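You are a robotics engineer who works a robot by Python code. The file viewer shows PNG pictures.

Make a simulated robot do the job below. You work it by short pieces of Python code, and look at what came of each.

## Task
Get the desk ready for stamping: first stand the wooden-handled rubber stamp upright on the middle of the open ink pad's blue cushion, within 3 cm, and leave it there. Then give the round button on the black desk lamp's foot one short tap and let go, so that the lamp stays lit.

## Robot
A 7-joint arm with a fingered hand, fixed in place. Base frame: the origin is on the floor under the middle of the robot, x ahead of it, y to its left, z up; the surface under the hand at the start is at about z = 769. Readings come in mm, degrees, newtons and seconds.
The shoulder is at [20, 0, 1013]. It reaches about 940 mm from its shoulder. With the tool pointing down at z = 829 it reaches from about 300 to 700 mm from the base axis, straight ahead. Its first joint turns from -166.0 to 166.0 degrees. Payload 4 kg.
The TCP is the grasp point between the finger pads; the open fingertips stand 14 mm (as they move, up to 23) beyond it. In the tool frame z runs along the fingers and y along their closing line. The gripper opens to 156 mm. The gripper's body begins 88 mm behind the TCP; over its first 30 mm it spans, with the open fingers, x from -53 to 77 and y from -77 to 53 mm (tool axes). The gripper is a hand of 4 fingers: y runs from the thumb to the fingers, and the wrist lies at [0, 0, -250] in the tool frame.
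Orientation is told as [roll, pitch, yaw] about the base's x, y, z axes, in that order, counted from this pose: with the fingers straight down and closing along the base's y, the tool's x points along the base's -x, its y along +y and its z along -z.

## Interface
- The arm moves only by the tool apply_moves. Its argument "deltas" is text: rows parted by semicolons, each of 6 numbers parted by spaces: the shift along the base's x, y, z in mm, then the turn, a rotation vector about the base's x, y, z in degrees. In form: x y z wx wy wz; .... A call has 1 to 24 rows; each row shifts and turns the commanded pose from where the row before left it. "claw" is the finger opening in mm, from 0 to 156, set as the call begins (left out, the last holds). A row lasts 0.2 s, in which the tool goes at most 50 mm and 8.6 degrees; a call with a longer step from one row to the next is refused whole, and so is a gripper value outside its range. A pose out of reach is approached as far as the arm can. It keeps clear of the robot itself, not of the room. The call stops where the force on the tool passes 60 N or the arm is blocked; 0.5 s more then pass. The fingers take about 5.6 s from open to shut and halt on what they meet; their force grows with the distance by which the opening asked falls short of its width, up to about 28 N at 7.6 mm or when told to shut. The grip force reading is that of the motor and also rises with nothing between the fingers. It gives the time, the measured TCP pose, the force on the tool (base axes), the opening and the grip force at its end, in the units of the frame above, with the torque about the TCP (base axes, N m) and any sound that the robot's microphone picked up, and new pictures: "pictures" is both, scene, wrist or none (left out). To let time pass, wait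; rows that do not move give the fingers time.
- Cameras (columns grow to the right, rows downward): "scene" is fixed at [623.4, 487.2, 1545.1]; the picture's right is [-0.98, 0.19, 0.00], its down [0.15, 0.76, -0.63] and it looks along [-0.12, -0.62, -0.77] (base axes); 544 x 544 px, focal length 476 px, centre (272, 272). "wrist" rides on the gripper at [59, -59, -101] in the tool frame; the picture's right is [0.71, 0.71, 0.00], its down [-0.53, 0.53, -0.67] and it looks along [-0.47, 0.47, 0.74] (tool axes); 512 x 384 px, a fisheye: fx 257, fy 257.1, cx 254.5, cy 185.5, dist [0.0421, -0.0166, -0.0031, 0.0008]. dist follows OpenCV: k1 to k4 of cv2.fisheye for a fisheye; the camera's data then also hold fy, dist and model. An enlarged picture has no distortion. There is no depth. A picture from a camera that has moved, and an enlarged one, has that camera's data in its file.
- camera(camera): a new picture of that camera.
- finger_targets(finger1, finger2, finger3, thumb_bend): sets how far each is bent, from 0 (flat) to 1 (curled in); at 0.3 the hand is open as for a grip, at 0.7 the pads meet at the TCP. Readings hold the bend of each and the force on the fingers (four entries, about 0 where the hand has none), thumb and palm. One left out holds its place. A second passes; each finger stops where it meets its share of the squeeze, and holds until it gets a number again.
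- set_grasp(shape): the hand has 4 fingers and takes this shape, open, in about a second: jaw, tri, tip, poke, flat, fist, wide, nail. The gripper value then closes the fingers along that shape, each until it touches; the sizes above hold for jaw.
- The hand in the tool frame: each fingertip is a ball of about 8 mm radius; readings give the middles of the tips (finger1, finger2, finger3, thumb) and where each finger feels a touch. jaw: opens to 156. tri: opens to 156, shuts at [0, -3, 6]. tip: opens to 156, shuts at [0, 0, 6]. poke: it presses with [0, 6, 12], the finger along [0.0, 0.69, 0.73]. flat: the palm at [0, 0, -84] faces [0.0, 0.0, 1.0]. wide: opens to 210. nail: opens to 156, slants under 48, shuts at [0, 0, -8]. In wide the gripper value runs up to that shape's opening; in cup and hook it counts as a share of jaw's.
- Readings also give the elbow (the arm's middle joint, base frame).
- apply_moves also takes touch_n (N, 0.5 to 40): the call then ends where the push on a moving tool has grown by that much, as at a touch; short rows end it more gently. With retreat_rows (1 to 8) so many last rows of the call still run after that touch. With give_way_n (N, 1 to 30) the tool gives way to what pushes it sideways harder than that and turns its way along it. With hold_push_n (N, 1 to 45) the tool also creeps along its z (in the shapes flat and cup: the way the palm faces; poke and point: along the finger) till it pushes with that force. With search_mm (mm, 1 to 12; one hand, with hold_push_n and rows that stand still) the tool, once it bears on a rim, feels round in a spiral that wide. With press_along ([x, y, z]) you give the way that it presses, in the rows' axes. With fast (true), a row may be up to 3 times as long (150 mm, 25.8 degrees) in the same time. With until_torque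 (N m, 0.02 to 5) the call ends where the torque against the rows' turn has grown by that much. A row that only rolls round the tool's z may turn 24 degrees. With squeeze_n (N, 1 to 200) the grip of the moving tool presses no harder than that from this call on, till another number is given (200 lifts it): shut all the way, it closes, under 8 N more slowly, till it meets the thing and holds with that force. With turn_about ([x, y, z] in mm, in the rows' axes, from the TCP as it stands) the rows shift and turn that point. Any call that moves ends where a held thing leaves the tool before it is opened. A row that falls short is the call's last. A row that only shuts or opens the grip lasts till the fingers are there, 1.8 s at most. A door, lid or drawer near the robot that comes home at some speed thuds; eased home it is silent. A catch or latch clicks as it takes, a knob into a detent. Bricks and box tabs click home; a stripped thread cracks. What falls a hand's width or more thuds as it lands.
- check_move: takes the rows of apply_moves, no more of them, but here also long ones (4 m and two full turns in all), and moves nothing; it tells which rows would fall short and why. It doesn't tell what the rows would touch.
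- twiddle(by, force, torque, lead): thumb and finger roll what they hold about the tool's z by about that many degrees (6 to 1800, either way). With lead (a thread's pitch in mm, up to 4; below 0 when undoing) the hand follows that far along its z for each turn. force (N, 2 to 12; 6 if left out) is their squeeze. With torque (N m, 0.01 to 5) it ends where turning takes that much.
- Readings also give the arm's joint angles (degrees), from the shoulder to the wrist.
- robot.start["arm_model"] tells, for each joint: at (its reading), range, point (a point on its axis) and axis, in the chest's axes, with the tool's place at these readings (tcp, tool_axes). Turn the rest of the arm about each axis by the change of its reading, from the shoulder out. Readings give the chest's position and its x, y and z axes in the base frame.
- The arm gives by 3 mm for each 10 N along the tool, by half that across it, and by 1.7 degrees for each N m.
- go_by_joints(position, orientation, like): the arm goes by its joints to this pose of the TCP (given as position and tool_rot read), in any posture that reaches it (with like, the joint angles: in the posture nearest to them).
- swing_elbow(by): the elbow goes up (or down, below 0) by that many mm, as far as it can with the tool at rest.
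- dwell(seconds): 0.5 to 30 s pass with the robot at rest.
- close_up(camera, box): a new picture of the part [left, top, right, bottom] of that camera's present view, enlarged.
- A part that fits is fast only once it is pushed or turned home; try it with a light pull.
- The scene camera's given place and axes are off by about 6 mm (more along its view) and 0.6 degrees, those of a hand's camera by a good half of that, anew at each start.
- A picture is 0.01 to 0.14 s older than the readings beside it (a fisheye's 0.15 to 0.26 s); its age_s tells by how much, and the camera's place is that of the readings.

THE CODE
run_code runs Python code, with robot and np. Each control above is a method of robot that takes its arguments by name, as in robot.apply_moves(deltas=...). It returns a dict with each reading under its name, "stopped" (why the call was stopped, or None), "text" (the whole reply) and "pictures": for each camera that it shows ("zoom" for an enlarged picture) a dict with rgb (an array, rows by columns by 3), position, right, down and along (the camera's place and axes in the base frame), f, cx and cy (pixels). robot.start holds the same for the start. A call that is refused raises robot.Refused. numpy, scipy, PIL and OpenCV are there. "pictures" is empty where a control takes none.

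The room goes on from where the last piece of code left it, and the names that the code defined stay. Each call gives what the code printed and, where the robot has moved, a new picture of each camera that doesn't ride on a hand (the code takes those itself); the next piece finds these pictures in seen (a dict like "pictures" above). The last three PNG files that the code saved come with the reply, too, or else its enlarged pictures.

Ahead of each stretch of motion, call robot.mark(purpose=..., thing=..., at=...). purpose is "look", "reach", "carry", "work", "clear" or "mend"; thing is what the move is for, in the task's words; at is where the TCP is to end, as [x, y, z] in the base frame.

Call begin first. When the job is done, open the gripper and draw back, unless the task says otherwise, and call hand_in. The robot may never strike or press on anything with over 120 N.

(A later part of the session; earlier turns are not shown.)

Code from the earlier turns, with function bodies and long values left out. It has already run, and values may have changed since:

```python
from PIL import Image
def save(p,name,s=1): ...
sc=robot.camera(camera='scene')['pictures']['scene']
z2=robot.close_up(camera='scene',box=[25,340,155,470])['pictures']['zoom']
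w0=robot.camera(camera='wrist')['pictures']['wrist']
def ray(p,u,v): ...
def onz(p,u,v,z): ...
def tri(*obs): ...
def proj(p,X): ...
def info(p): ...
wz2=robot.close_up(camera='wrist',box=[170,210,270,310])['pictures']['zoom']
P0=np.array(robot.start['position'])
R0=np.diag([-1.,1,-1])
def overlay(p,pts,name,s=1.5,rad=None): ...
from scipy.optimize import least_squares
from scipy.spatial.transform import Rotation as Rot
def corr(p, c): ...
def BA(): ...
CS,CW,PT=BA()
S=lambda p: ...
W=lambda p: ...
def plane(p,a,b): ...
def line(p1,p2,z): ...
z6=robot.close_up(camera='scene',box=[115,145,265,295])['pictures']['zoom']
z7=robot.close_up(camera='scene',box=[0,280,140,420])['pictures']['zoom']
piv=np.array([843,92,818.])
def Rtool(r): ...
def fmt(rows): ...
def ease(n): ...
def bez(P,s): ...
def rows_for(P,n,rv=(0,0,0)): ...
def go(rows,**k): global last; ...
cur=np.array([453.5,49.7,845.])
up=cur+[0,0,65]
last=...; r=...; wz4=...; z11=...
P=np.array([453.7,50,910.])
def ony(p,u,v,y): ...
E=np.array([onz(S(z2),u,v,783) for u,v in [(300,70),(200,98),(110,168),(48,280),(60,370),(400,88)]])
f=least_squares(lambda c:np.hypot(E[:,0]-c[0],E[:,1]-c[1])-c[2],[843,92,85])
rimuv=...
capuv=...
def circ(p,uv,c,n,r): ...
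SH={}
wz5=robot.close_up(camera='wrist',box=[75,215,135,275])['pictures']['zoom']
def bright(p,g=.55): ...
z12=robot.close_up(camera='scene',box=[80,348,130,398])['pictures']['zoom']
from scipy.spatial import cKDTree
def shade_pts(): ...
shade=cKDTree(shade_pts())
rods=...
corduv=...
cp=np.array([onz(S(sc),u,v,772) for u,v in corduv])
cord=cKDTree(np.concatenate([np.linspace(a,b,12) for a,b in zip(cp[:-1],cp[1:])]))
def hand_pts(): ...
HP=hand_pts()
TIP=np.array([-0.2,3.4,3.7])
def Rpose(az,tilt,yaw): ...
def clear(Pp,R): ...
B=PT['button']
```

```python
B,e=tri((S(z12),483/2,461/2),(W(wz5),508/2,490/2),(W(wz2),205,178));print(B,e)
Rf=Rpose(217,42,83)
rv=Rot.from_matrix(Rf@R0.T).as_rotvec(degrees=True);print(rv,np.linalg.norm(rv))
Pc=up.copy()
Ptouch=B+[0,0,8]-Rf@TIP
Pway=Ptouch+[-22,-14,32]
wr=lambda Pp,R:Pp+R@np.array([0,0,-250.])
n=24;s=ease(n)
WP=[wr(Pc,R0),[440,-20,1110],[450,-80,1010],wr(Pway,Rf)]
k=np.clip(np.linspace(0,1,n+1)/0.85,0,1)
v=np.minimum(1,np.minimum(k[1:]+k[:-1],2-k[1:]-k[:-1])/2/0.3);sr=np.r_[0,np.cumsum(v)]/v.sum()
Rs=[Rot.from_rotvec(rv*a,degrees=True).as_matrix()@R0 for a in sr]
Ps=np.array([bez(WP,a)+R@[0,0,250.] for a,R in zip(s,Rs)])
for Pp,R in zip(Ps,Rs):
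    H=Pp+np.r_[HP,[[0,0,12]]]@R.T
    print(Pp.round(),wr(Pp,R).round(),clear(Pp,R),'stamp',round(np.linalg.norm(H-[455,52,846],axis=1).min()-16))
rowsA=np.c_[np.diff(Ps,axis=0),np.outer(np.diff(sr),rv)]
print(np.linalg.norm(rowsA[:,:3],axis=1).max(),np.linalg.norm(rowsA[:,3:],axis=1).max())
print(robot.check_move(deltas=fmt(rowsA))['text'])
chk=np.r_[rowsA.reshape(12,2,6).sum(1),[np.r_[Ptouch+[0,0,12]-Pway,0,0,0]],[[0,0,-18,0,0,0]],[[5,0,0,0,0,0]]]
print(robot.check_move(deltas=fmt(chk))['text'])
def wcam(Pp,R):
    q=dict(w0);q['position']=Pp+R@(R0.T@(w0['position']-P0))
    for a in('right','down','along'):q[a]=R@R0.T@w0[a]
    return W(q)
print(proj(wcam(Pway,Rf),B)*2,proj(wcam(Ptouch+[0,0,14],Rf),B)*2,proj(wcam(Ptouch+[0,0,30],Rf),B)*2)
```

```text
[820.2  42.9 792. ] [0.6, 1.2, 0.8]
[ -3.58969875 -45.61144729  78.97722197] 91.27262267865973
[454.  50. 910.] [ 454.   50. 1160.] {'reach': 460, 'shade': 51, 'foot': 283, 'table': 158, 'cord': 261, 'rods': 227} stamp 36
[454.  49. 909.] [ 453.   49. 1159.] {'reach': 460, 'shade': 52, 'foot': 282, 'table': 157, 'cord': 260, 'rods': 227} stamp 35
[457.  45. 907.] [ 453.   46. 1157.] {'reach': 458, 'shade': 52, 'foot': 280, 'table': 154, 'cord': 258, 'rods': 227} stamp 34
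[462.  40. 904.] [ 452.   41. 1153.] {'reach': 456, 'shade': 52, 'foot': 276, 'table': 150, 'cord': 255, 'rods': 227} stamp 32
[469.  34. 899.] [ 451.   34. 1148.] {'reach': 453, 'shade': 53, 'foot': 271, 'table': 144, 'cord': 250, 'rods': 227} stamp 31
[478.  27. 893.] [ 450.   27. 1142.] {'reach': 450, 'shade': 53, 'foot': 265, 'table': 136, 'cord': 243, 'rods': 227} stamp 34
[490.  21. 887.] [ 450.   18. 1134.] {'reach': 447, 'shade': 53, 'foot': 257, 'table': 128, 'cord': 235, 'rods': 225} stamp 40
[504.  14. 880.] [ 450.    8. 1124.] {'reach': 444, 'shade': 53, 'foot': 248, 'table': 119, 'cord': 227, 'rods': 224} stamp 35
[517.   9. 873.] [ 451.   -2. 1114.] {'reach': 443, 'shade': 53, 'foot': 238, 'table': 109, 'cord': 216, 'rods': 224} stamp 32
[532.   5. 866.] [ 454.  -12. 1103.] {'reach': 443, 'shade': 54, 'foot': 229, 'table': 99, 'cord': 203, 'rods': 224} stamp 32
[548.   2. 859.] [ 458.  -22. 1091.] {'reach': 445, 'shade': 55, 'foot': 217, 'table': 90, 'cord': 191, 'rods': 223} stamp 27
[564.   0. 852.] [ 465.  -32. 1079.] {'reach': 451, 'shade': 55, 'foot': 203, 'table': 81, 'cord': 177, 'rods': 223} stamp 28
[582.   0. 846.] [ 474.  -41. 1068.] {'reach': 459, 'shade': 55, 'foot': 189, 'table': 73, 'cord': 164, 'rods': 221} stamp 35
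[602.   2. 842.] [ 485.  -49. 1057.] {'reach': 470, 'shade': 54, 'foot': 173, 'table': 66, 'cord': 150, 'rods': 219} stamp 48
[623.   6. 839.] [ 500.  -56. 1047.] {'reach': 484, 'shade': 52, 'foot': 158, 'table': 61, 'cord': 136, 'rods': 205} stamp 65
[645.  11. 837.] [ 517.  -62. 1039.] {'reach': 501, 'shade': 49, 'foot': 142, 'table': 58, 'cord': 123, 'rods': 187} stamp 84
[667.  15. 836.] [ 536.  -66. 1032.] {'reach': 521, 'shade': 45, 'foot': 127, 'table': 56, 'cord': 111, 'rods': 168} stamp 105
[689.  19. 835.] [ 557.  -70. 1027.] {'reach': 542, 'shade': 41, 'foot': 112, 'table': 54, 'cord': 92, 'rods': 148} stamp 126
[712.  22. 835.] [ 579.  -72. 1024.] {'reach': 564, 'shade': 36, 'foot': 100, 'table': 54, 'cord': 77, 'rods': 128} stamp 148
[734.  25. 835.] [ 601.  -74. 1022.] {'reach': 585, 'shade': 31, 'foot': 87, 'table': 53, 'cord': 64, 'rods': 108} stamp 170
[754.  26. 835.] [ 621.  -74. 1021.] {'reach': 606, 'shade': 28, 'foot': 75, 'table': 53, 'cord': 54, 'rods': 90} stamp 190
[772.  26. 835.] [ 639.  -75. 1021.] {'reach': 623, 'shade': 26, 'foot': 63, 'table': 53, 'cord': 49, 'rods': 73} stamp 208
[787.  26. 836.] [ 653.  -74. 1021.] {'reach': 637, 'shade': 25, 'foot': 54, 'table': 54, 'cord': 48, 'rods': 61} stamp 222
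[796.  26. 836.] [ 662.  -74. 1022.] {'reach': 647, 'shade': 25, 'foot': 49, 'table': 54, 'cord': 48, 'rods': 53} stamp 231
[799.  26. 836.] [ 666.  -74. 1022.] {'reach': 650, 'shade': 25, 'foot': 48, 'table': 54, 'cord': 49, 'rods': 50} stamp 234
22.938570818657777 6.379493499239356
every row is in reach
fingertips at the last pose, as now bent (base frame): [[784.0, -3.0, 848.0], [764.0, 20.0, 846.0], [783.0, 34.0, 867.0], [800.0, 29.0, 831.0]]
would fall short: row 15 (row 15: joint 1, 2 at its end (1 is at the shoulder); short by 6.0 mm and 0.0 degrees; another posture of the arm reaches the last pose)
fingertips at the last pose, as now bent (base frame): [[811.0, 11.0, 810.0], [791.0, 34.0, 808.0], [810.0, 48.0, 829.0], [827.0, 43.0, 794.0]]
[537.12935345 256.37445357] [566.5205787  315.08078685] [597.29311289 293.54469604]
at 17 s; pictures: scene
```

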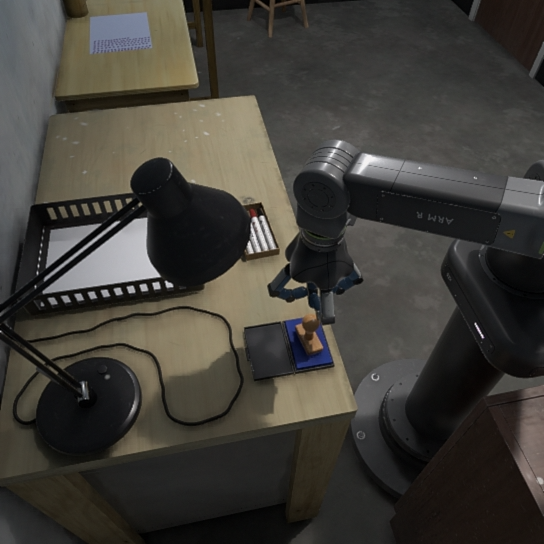

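```python
def margin(w,azl=16,ell=6):
    # how far inside the reach the wrist is, with the upper arm at its limits
    e=np.array([20,0,1013])+327.8*np.array([np.cos(np.radians(ell))*np.cos(np.radians(azl)),np.cos(np.radians(ell))*np.sin(np.radians(azl)),np.sin(np.radians(ell))])
    return round(366.2-np.linalg.norm(w-e),1)
def footc(Pp,R):
    H=Pp+HP@R.T;rad=np.hypot(H[:,0]-843,H[:,1]-93)
    prof=np.r_[np.linspace([0,787.5],[76,787.5],77),np.linspace([76,787.5],[84,784],10),np.linspace([84,784],[84,769],16)]
    return round(cKDTree(prof).query(np.c_[rad,H[:,2]])[0].min(),1)
def planA(Rf,Pway,n=24):
    rv=Rot.from_matrix(Rf@R0.T).as_rotvec(degrees=True)
    WP=[wr(Pc,R0),[440,-20,1130],[450,-100,990],wr(Pway,Rf)]
    Rs=[Rot.from_rotvec(rv*a,degrees=True).as_matrix()@R0 for a in sr]
    Ps=np.array([bez(WP,a)+R@[0,0,250.] for a,R in zip(ease(n),Rs)])
    return np.c_[np.diff(Ps,axis=0),np.outer(np.diff(sr),rv)],Ps,Rs
for az,tilt,yaw in [(217,42,83),(213,44,82),(210,44,82),(210,46,82),(207,45,80),(204,45,80),(200,45,78),(200,47,78)]:
    R=Rpose(az,tilt,yaw);Pt=B+[0,0,8]-R@TIP;Pw=Pt+[-22,-14,24]
    rows,_,_=planA(R,Pw)
    chk=np.r_[rows.reshape(12,2,6).sum(1),[np.r_[Pt+[0,0,10]-Pw,0,0,0]],[[0,0,-16,0,0,0]],[[4,0,0,0,0,0]]*9]
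    t=robot.check_move(deltas=fmt(chk))['text'].split('\n')[0]
    print(az,tilt,yaw,margin(wr(Pt-[0,0,6],R)),clear(Pt-[0,0,2],R),footc(Pt-[0,0,2],R),'\n   ',t[:170])
```

```text
217 42 83 -23.6 {'reach': 671, 'shade': 47, 'foot': 5, 'table': 20, 'cord': 16, 'rods': 19} 7.6 
    would fall short: row 15, 16, 17, 18, 19, 20, 21, 22, 23 (row 15: joint 1, 2 at its end (1 is at the shoulder); short by 5.0 mm and 0.0 degrees; no clear posture reaches 
213 44 82 -11.1 {'reach': 658, 'shade': 47, 'foot': 3, 'table': 18, 'cord': 12, 'rods': 20} 5.4 
    would fall short: row 18, 19, 20, 21, 22, 23 (row 18: joint 1, 2 at its end (1 is at the shoulder); short by 4.0 mm and 0.0 degrees; another posture of the arm reaches th
210 44 82 -3.7 {'reach': 653, 'shade': 44, 'foot': 3, 'table': 16, 'cord': 11, 'rods': 19} 4.8 
    would fall short: row 20, 21, 22, 23 (row 20: joint 1, 2 at its end (1 is at the shoulder); short by 4.0 mm and 0.0 degrees; another posture of the arm reaches the last p
210 46 82 -1.1 {'reach': 648, 'shade': 51, 'foot': 2, 'table': 14, 'cord': 9, 'rods': 21} 3.4 
    would fall short: row 21, 22, 23 (row 21: joint 1, 2 at its end (1 is at the shoulder); short by 6.0 mm and 0.0 degrees; another posture of the arm reaches the last pose)
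207 45 80 4.8 {'reach': 645, 'shade': 45, 'foot': 2, 'table': 14, 'cord': 10, 'rods': 19} 3.5 
    would fall short: row 22, 23 (row 22: joint 1, 2 at its end (1 is at the shoulder); short by 4.0 mm and 0.0 degrees; another posture of the arm reaches the last pose)
204 45 80 11.5 {'reach': 641, 'shade': 43, 'foot': 1, 'table': 13, 'cord': 9, 'rods': 18} 2.9 
    every row is in reach
200 45 78 19.7 {'reach': 635, 'shade': 41, 'foot': 0, 'table': 12, 'cord': 8, 'rods': 16} 2.3 
    every row is in reach
200 47 78 23.0 {'reach': 630, 'shade': 49, 'foot': -2, 'table': 10, 'cord': 6, 'rods': 18} 0.8 
    every row is in reach
at 17 s; pictures: scene
```

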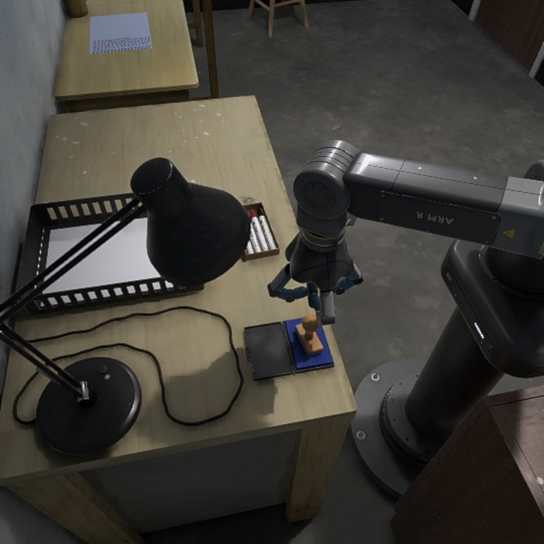

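```python
Rf=Rpose(211,43,83);Ptouch=B+[0,0,8]-Rf@TIP;Pway=Ptouch+[-22,-18,20]
rowsA,Ps,Rs=planA(Rf,Pway)
SHO=np.array([20,0,1013.])
def elbow(w,sw):
    d=w-SHO;L=np.linalg.norm(d);u=d/L;a=(327.8**2-366.2**2+L*L)/(2*L);h=np.sqrt(327.8**2-a*a)
    upv=np.array([0,0,1])-u*u[2];upv/=np.linalg.norm(upv);l=np.cross(upv,u)
    return SHO+u*a+h*(upv*np.cos(np.radians(sw))+l*np.sin(np.radians(sw)))
print([(sw,elbow(wr(Pc,R0),sw).round()) for sw in(50,55,60,65)])
print([(sw,elbow(wr(P0,R0),sw).round()) for sw in(50,55,60,65)])
for Pp,R in list(zip(Ps,Rs))[::2]+[(Ptouch+[0,0,10],Rf)]:
    w=wr(Pp,R);H=Pp+np.r_[HP,[[0,0,12]]]@R.T
    fa=[round(shade.query(np.linspace(w,elbow(w,sw),40))[0].min()-42) for sw in(30,45,60,75)]
    print(Pp.round(),w.round(),clear(Pp,R),'stamp',round(np.linalg.norm(H-[455,52,846],axis=1).min()-16),'forearm',fa, 'cam',(Pp+R@[59,-59,-101]).round())
print(robot.check_move(deltas=fmt(rowsA))['text'])
print(proj(wcam(Pway,Rf),B)*2)
```

```text
[(50, array([ 134.,  213., 1235.])), (55, array([ 138.,  227., 1218.])), (60, array([ 143.,  240., 1200.])), (65, array([ 148.,  251., 1181.]))]
[(50, array([ 232.,  110., 1237.])), (55, array([ 241.,  119., 1224.])), (60, array([ 250.,  127., 1210.])), (65, array([ 258.,  133., 1195.]))]
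[454.  50. 910.] [ 454.   50. 1160.] {'reach': 460, 'shade': 51, 'foot': 283, 'table': 158, 'cord': 261, 'rods': 227} stamp 36 forearm [64, 64, 64, 64] cam [ 394.   -9. 1011.]
[457.  45. 908.] [ 453.   46. 1158.] {'reach': 459, 'shade': 52, 'foot': 280, 'table': 155, 'cord': 259, 'rods': 227} stamp 35 forearm [65, 65, 65, 65] cam [ 398.  -16. 1008.]
[469.  32. 902.] [ 451.   34. 1152.] {'reach': 454, 'shade': 54, 'foot': 273, 'table': 147, 'cord': 252, 'rods': 224} stamp 35 forearm [67, 67, 67, 67] cam [ 411.  -33. 1000.]
[491.  15. 892.] [ 450.   17. 1139.] {'reach': 448, 'shade': 54, 'foot': 260, 'table': 133, 'cord': 239, 'rods': 221} stamp 45 forearm [67, 67, 67, 67] cam [435. -57. 986.]
[520.  -1. 879.] [ 451.   -4. 1119.] {'reach': 444, 'shade': 55, 'foot': 242, 'table': 115, 'cord': 219, 'rods': 219} stamp 39 forearm [68, 68, 68, 68] cam [468. -82. 968.]
[551. -12. 862.] [ 457.  -27. 1094.] {'reach': 445, 'shade': 57, 'foot': 219, 'table': 93, 'cord': 192, 'rods': 222} stamp 32 forearm [70, 70, 70, 70] cam [ 506. -101.  948.]
[587. -17. 846.] [ 472.  -47. 1066.] {'reach': 458, 'shade': 60, 'foot': 189, 'table': 72, 'cord': 162, 'rods': 224} stamp 43 forearm [73, 73, 73, 73] cam [ 550. -112.  928.]
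[628. -13. 833.] [ 497.  -62. 1040.] {'reach': 482, 'shade': 62, 'foot': 156, 'table': 57, 'cord': 131, 'rods': 205} stamp 76 forearm [74, 74, 74, 75] cam [ 600. -112.  914.]
[672.  -2. 826.] [ 531.  -71. 1021.] {'reach': 516, 'shade': 59, 'foot': 121, 'table': 46, 'cord': 102, 'rods': 167} stamp 114 forearm [66, 66, 68, 70] cam [ 654. -104.  907.]
[716.   8. 823.] [ 571.  -74. 1010.] {'reach': 556, 'shade': 51, 'foot': 90, 'table': 40, 'cord': 72, 'rods': 127} stamp 155 forearm [52, 53, 57, 61] cam [704. -94. 904.]
[757.  16. 823.] [ 611.  -71. 1006.] {'reach': 595, 'shade': 41, 'foot': 67, 'table': 38, 'cord': 44, 'rods': 89} stamp 194 forearm [38, 41, 46, 51] cam [747. -86. 904.]
[787.  21. 824.] [ 641.  -67. 1006.] {'reach': 625, 'shade': 33, 'foot': 45, 'table': 39, 'cord': 34, 'rods': 61} stamp 223 forearm [30, 33, 38, 42] cam [777. -82. 904.]
[799.  23. 824.] [ 653.  -65. 1007.] {'reach': 636, 'shade': 31, 'foot': 38, 'table': 39, 'cord': 34, 'rods': 50} stamp 235 forearm [28, 31, 35, 38] cam [789. -80. 905.]
[821.  41. 814.] [675. -47. 997.] {'reach': 657, 'shade': 31, 'foot': 13, 'table': 29, 'cord': 24, 'rods': 21} stamp 256 forearm [32, 34, 36, 39] cam [811. -62. 895.]
every row is in reach
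fingertips at the last pose, as now bent (base frame): [[782.0, -6.0, 836.0], [763.0, 18.0, 832.0], [781.0, 32.0, 854.0], [799.0, 25.0, 820.0]]
[508.925521   282.74364238]
at 17 s; pictures: scene
```

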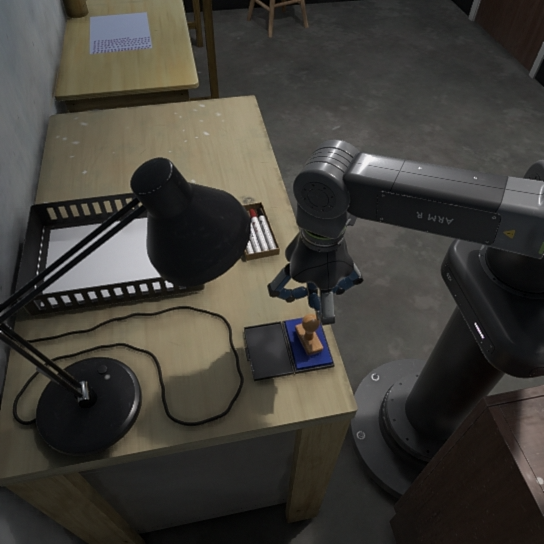

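```python
robot.mark(purpose='reach',thing="round button on the black desk lamp's foot",at=Ptouch.round(1).tolist())
r=go(rowsA,pictures='wrist')
w6=robot.camera(camera='wrist')['pictures']['wrist']
tipb=np.array(r['position'])+Rtool(r)@np.array(r['fingertips'][3]);print('tip',tipb,'want',Pway,Rot.from_matrix(Rtool(r)@Rf.T).as_rotvec(degrees=True))
overlay(W(w6),[B],'w6.png',2)
wz6=robot.close_up(camera='wrist',box=[205,100,305,200])['pictures']['zoom'];overlay(bright(W(wz6)),[B,tipb],'wz6.png',2)
z13=robot.close_up(camera='scene',box=[70,310,160,400])['pictures']['zoom'];overlay(bright(S(z13)),[B,tipb],'z13.png',2,8)
```

```text
clock: 21.9
position: [797.3, 22.6, 822.7]
tool_rot: [-36.1, -24.7, 91.1]
force: [0.7, -0.5, -0.4]
wrist_torque: [-0.01, 0.02, 0.0]
gripper_width: 0.1
finger_force: 0.1
shape: poke
bend: [0.77, 0.77, 0.77, 0.91]
finger forces: [0.1, 0.0, 0.0, 0.1, 0.0, 0.0]
fingertips: [[23.3, 0.2, -31.6], [0.1, 23.4, -32.6], [-23.6, 0.2, -32.3], [-0.5, 0.3, 7.0]]
joint angles: [158.6, -73.6, 119.7, 60.0, -76.2, -58.8, -41.3]
elbow: [328.7, 88.8, 1087.5]
joints allow a turn about the tool's z of: [210.0, -130.0]
chest position: [-0.1, -0.9, 1012.8]
chest axes: [[1.0, 0.0, 0.0], [0.0, 1.0, 0.0], [0.0, 0.0, 1.0]]
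tip [801.12575192  25.56553356 817.60988871] want [798.79870583  22.63382061 824.44926761] [-0.13090628  0.1877042  -0.06870961]
at 22 s; pictures: scene, w6.png, wz6.png, z13.png
```

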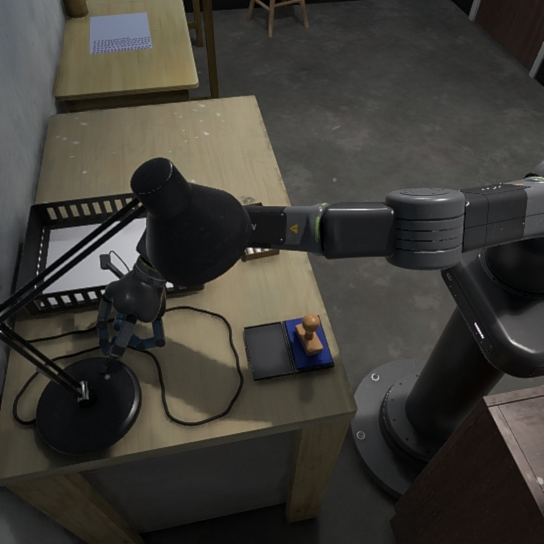

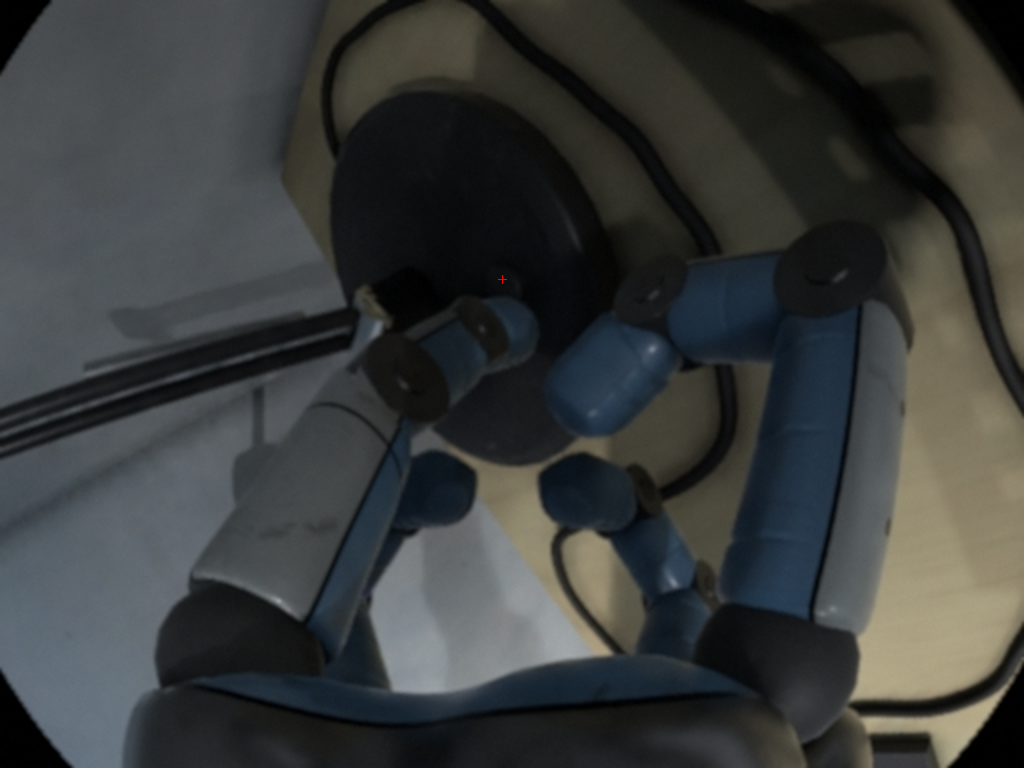

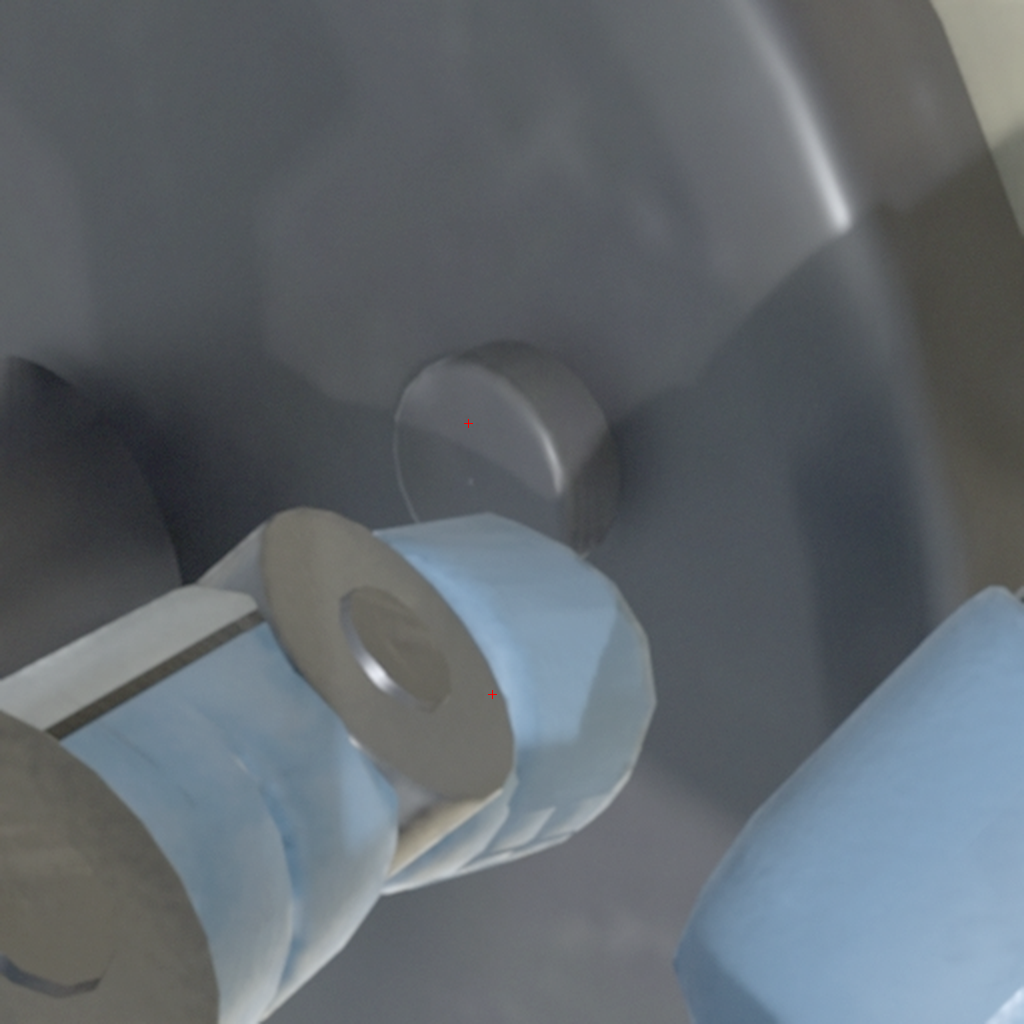

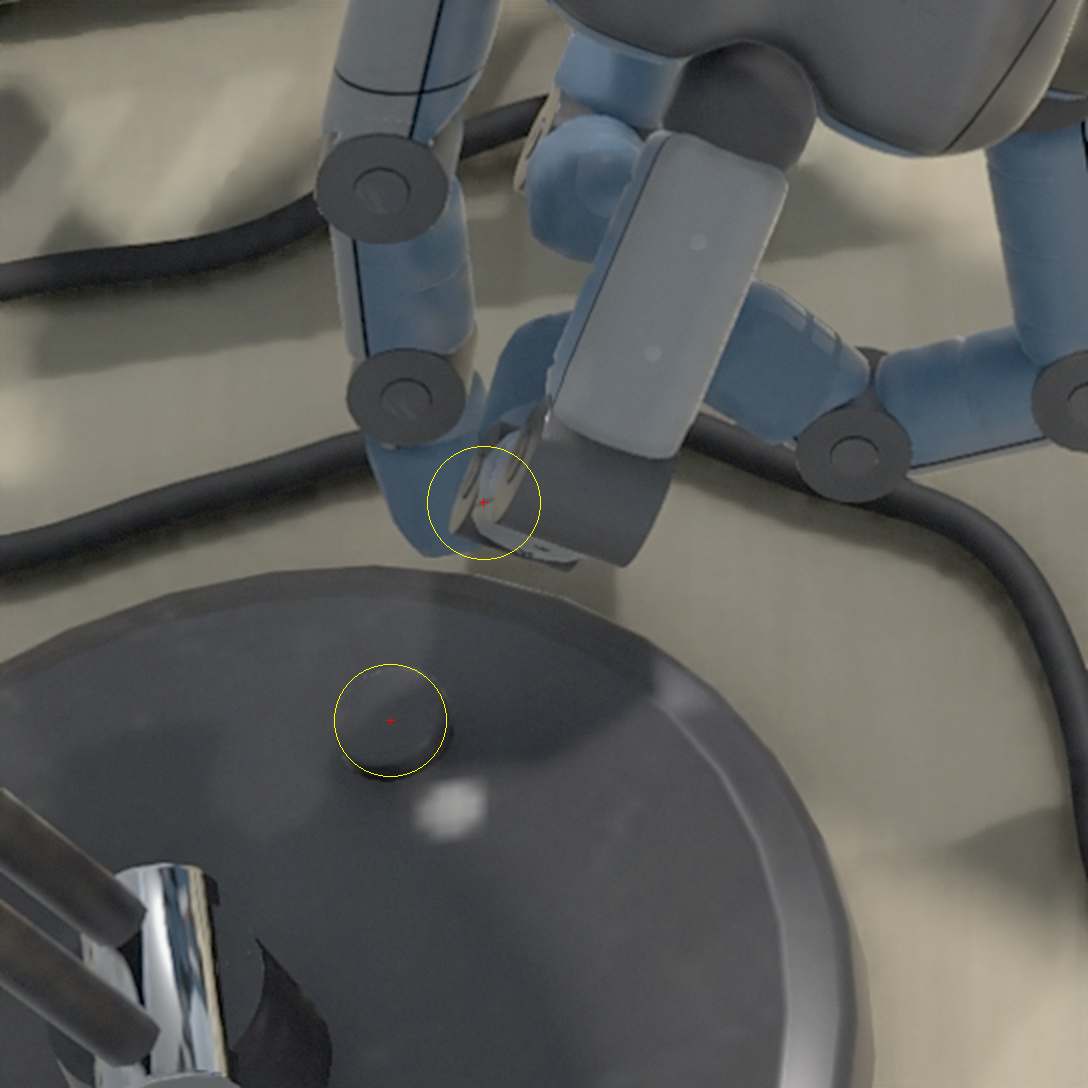

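```python
info(wz6);info(r['pictures']['wrist'])
Rn=Rtool(r)
tcpc=wz6['position']-Rn@(R0.T@(w0['position']-P0));print('tcp from camera',tcpc)
TIP2=np.array([0,0.2,6.5]);tipc=tcpc+Rn@TIP2
for z in (790,792,794): print(z,onz(W(wz6),482/2,462/2,z).round(1),(onz(W(wz6),482/2,462/2,z)-tipc).round(1))
print(tri((W(wz6),482/2,462/2),(W(wz5),508/2,490/2),(W(wz2),205,178)))
print(tri((W(wz6),482/2,462/2),(S(z12),483/2,461/2)))
print('scene offset',(onz(S(z13),390/2,718/2,792)-onz(S(z13),462/2,497/2,tipc[2])).round(1))
```

```text
{'position': array([787.4, -81.2, 905.6]), 'right': array([-0.5622, -0.479 , -0.6741]), 'down': array([-0.8259,  0.3673,  0.4278]), 'along': array([ 0.0426,  0.7973, -0.6022]), 'f': 1257.8, 'cx': 253.3, 'cy': 438.7, 'age_s': 0.233} (512, 512, 3)
{'position': array([787.4, -81.2, 905.6]), 'right': array([-0.5622, -0.479 , -0.6741]), 'down': array([-0.8259,  0.3673,  0.4278]), 'along': array([ 0.0426,  0.7973, -0.6022]), 'f': 257.0, 'cx': 254.5, 'cy': 185.5, 'fy': 257.1, 'dist': array([ 0.0421, -0.0166, -0.0031,  0.0008]), 'model': 'fisheye', 'age_s': 0.233} (384, 512, 3)
tcp from camera [796.18459826  21.26273465 823.95234945]
790 [818.1  46.1 790. ] [ 18.3  22.6 -29.1]
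792 [817.6  43.9 792. ] [ 17.8  20.3 -27.1]
794 [817.   41.7 794. ] [ 17.2  18.1 -25.1]
(array([817.9,  42.6, 793. ]), [0.6, 1.2, 1.5])
(array([818.7,  43.1, 793.1]), [1.3, 1.3])
scene offset [ 16.5  17.6 -27.1]
at 22 s; pictures: none, as the robot has not moved
```

```python
d=np.array([17.3,18.7,-9.])
cur=np.array([797.3,22.2,823.6])
robot.mark(purpose='reach',thing="round button on the black desk lamp's foot",at=(cur+d).round(1).tolist())
r=go(rows_for([[0,0,0],[14,15,0],d],4),pictures='wrist')
tipb=np.array(r['position'])+Rtool(r)@TIP2;print(tipb)
B2=np.array([818.2,42.9,793.])
wz7=robot.close_up(camera='wrist',box=[215,110,315,210])['pictures']['zoom'];overlay(bright(W(wz7)),[B2,tipb],'wz7.png',1.5,8)
z14=robot.close_up(camera='scene',box=[70,310,160,400])['pictures']['zoom'];overlay(bright(S(z14)),[B2,tipb],'z14.png',1.5,8)
```

```text
clock: 23.2
position: [815.9, 42.2, 814.2]
tool_rot: [-36.1, -24.7, 91.1]
force: [-0.3, -0.1, -0.2]
wrist_torque: [0.01, 0.01, 0.03]
gripper_width: 0.1
finger_force: 0.0
shape: poke
bend: [0.77, 0.77, 0.77, 0.91]
finger forces: [0.0, 0.1, 0.0, 0.1, 0.0, 0.1]
fingertips: [[23.3, 0.2, -31.6], [0.1, 23.4, -32.6], [-23.6, 0.2, -32.3], [-0.5, 0.3, 7.0]]
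joint angles: [159.9, -76.8, 119.4, 52.8, -76.7, -57.1, -36.2]
elbow: [332.4, 81.4, 1070.7]
joints allow a turn about the tool's z of: [210.0, -130.0]
chest position: [-0.1, -0.9, 1012.8]
chest axes: [[1.0, 0.0, 0.0], [0.0, 1.0, 0.0], [0.0, 0.0, 1.0]]
[819.52442613  44.51385767 809.32151685]
at 23 s; pictures: scene, wz7.png, z14.png
```

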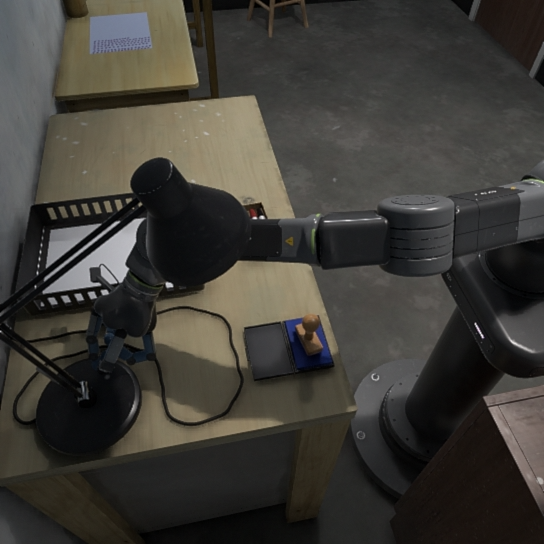

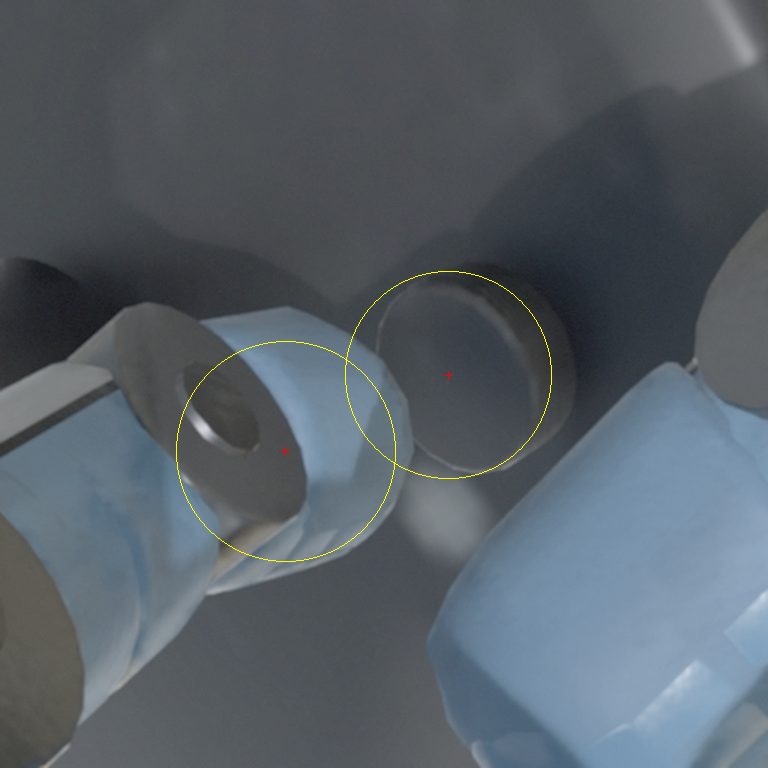

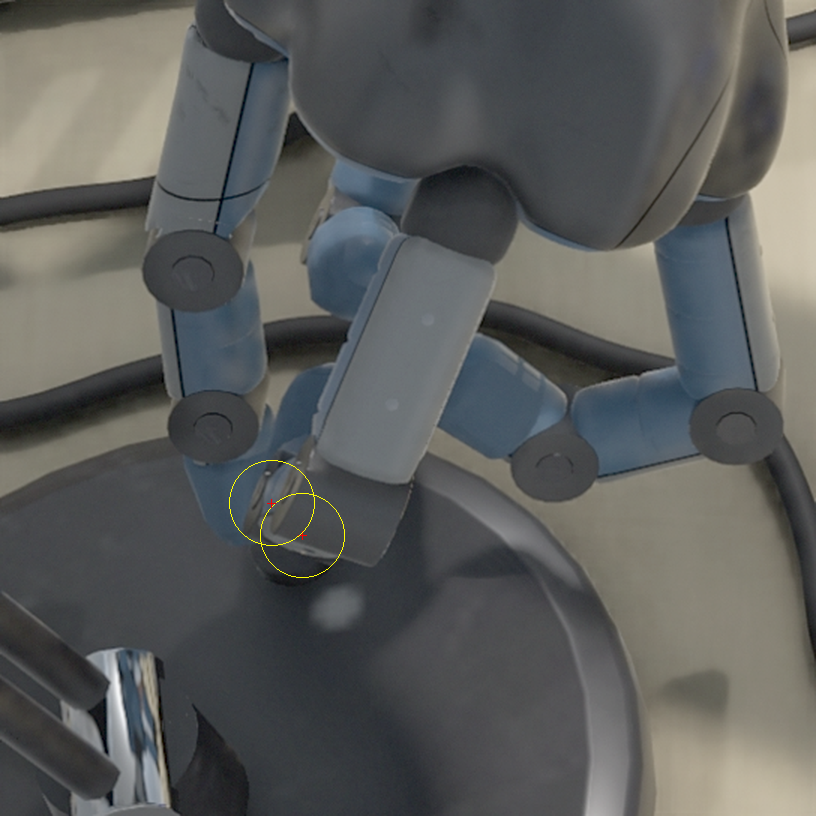

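```python
before=robot.camera(camera='scene')['pictures']['scene']
robot.mark(purpose='work',thing="round button on the black desk lamp's foot",at=[814.6,41.0,803.0])
rows=[[-1.2,-1,-4,0,0,0]]+[[0,0,-4,0,0,0]]*4+[[0,0,10,0,0,0],[0,0,7,0,0,0]]
r=go(rows,touch_n=6,retreat_rows=2,pictures='wrist')
save(r['pictures']['wrist'],'w8.png',2)
```

```text
clock: 25.5
position: [814.4, 40.4, 820.6]
tool_rot: [-36.2, -24.8, 91.1]
force: [-0.1, -0.4, -0.4]
wrist_torque: [0.01, -0.01, 0.01]
gripper_width: 0.1
finger_force: 0.0
shape: poke
bend: [0.77, 0.77, 0.77, 0.9]
finger forces: [0.1, 0.0, 0.0, 0.1, 0.0, 0.0]
fingertips: [[23.3, 0.2, -31.6], [0.1, 23.4, -32.6], [-23.6, 0.2, -32.3], [-0.1, 0.0, 5.6]]
joint angles: [160.1, -75.9, 120.1, 53.1, -77.8, -57.1, -36.2]
elbow: [332.9, 79.2, 1075.7]
joints allow a turn about the tool's z of: [210.0, -130.0]
a touch in row 5; it went on from row 6
chest position: [-0.1, -0.9, 1012.8]
chest axes: [[1.0, 0.0, 0.0], [0.0, 1.0, 0.0], [0.0, 0.0, 1.0]]
heard: click
at 26 s; pictures: scene, w8.png
```

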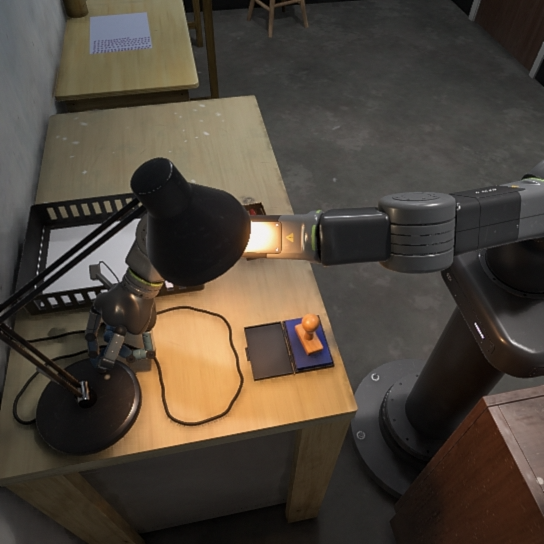

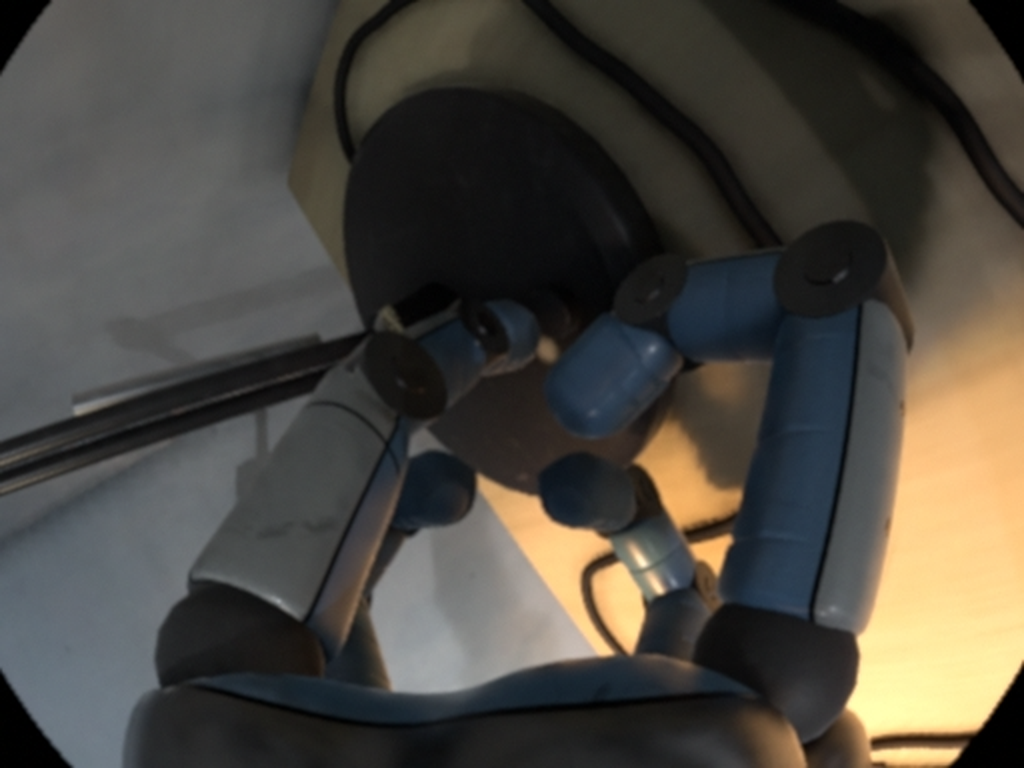

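```python
cur=np.array(last['position']);end=np.array([595,-35,925.])
rows=rows_for([cur,[715,5,825],[610,-20,835],end],14)
X=cur+np.cumsum(rows[:,:3],0)
cl=[clear(p,Rf) for p in X];print([c['shade'] for c in cl],[c['foot'] for c in cl])
st=[round(np.linalg.norm(p+HP@Rf.T-[455,52,846],axis=1).min()-16) for p in X];print(st)
print([(p+HP@Rf.T).min(0).round().tolist() for p in X[4:11]])
ck=robot.check_move(deltas=fmt(rows))['text'];print(ck)
if min(c['shade'] for c in cl)>20 and min(st)>30 and ck.startswith('every'):
    robot.mark(purpose='clear',thing="black desk lamp",at=end.tolist())
    r=go(rows)
    if not r['stopped']:
        last=robot.set_grasp(shape='jaw');print(last['text'])
    zf=robot.close_up(camera='scene',box=[230,250,360,380])['pictures']['zoom'];save(zf,'zf.png',1.5)
    fin=robot.camera(camera='scene')['pictures']['scene']
    Image.fromarray(np.hstack([sc['rgb'][140:480,:370],fin['rgb'][140:480,:370]]).astype('uint8')).resize((1480,680),Image.LANCZOS).save('cmp.png')
```

```text
[26, 28, 32, 38, 47, 58, 70, 82, 93, 98, 91, 82, 76, 73] [24, 32, 46, 68, 87, 109, 135, 162, 186, 209, 227, 241, 250, 254]
[245, 233, 215, 192, 166, 140, 117, 98, 86, 83, 85, 92, 98, 100]
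[[634.0, -80.0, 812.0], [605.0, -89.0, 817.0], [578.0, -97.0, 825.0], [554.0, -105.0, 835.0], [534.0, -111.0, 849.0], [519.0, -117.0, 864.0], [509.0, -121.0, 880.0]]
every row is in reach
fingertips at the last pose, as now bent (base frame): [[577.0, -67.0, 940.0], [558.0, -41.0, 937.0], [576.0, -25.0, 959.0], [599.0, -33.0, 922.0]]
clock: 28.9
position: [596.1, -34.1, 926.0]
tool_rot: [-36.4, -24.8, 91.6]
force: [0.2, 0.3, 0.8]
wrist_torque: [0.0, -0.04, -0.03]
gripper_width: 0.1
finger_force: 0.2
shape: poke
bend: [0.77, 0.77, 0.77, 0.9]
finger forces: [0.0, 0.1, 0.1, 0.0, 0.0, 0.0]
fingertips: [[23.3, 0.2, -31.6], [0.1, 23.4, -32.6], [-23.6, 0.2, -32.3], [-0.4, 0.7, 7.0]]
joint angles: [137.8, -44.8, 104.8, 110.2, -84.7, -68.2, -65.2]
elbow: [216.8, 132.4, 1238.6]
joints allow a turn about the tool's z of: [230.0, -110.0]
chest position: [-0.1, -0.9, 1012.8]
chest axes: [[1.0, 0.0, 0.0], [0.0, 1.0, 0.0], [0.0, 0.0, 1.0]]
clock: 29.8
position: [596.2, -34.3, 925.9]
tool_rot: [-36.4, -24.8, 91.6]
force: [0.1, 0.0, 0.3]
wrist_torque: [0.01, 0.01, 0.03]
gripper_width: 153.9
finger_force: 0.1
shape: jaw
bend: [0.31, 0.32, 0.31, 0.31]
finger forces: [0.1, 0.0, 0.0, 0.1, 0.0, 0.1]
fingertips: [[83.0, 0.4, 7.2], [-0.8, 82.9, 7.4], [-82.9, 0.3, 6.9], [0.2, -85.2, 6.7]]
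joint angles: [137.9, -44.8, 104.8, 110.2, -84.6, -68.2, -65.2]
elbow: [216.8, 132.4, 1238.6]
chest position: [-0.1, -0.9, 1012.8]
chest axes: [[1.0, 0.0, 0.0], [0.0, 1.0, 0.0], [0.0, 0.0, 1.0]]
at 30 s; pictures: scene, zf.png, cmp.png
```

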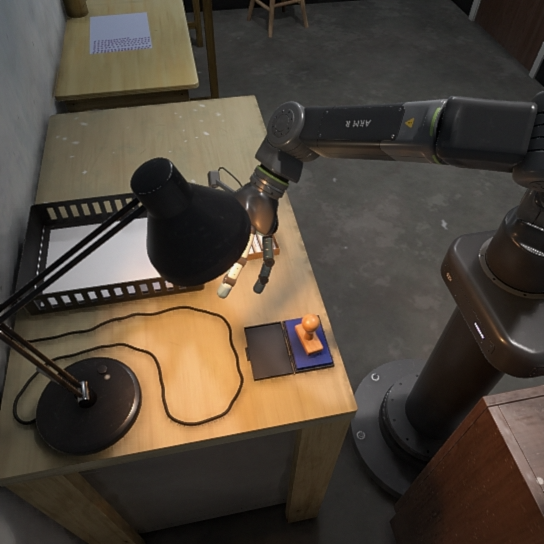

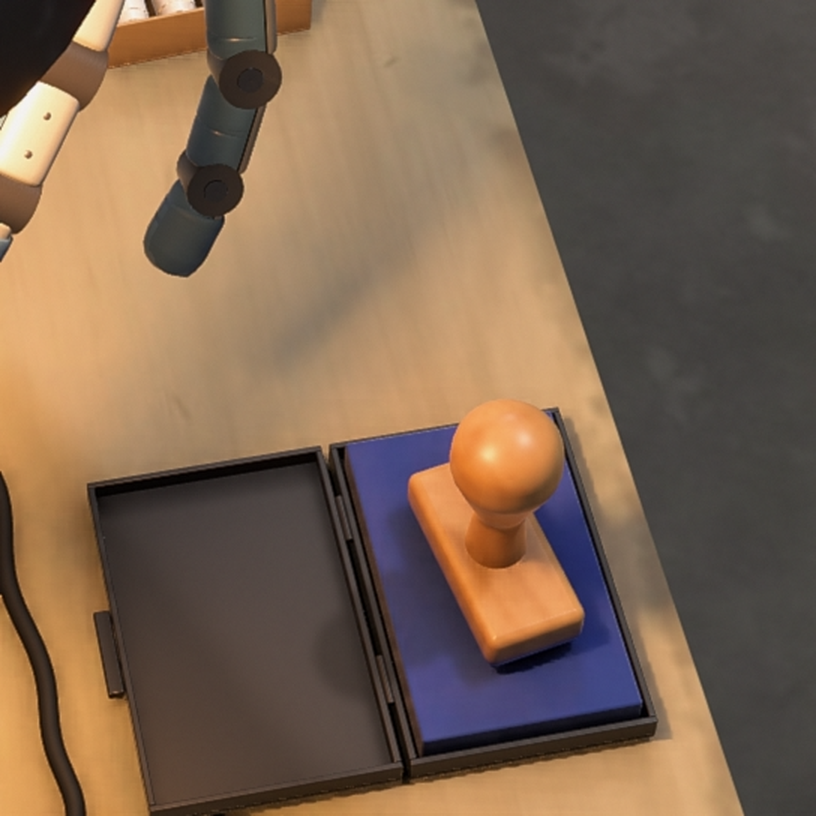

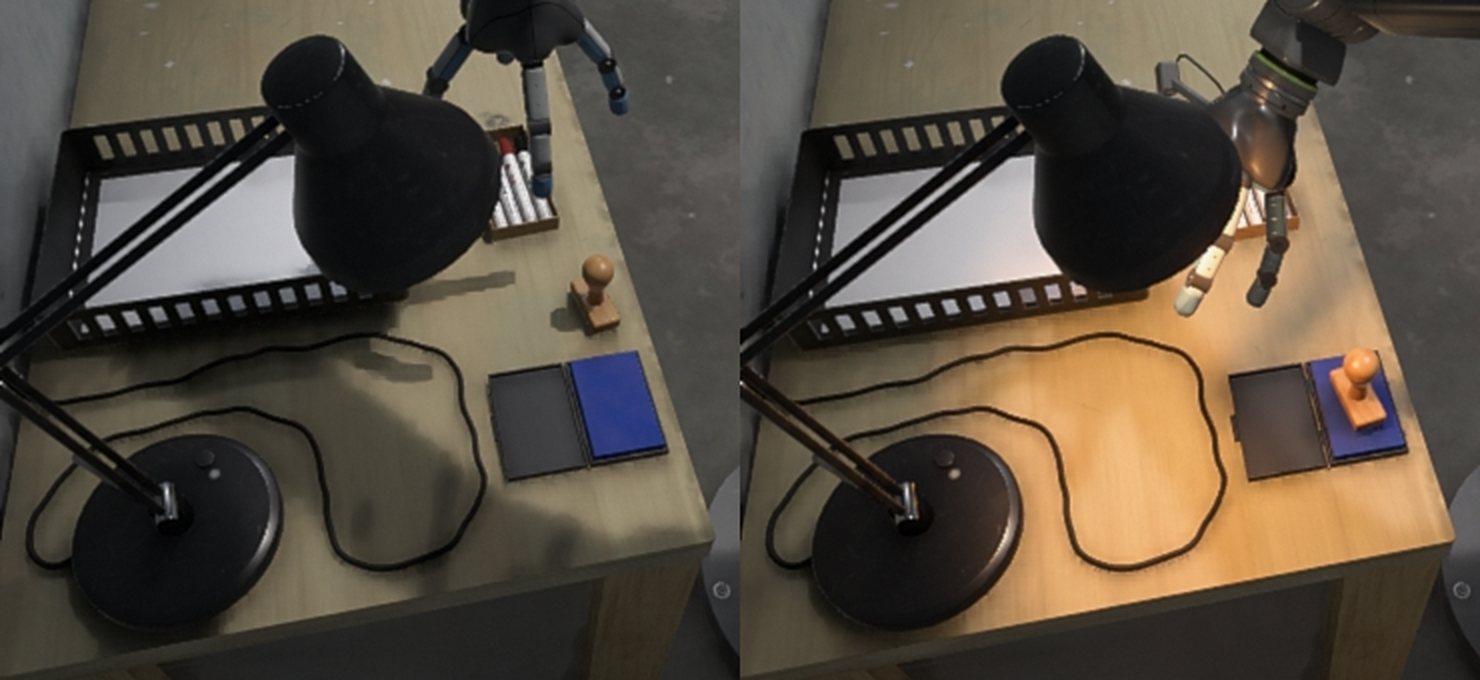

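Request:
hand_in()

```text
Handed in.
```

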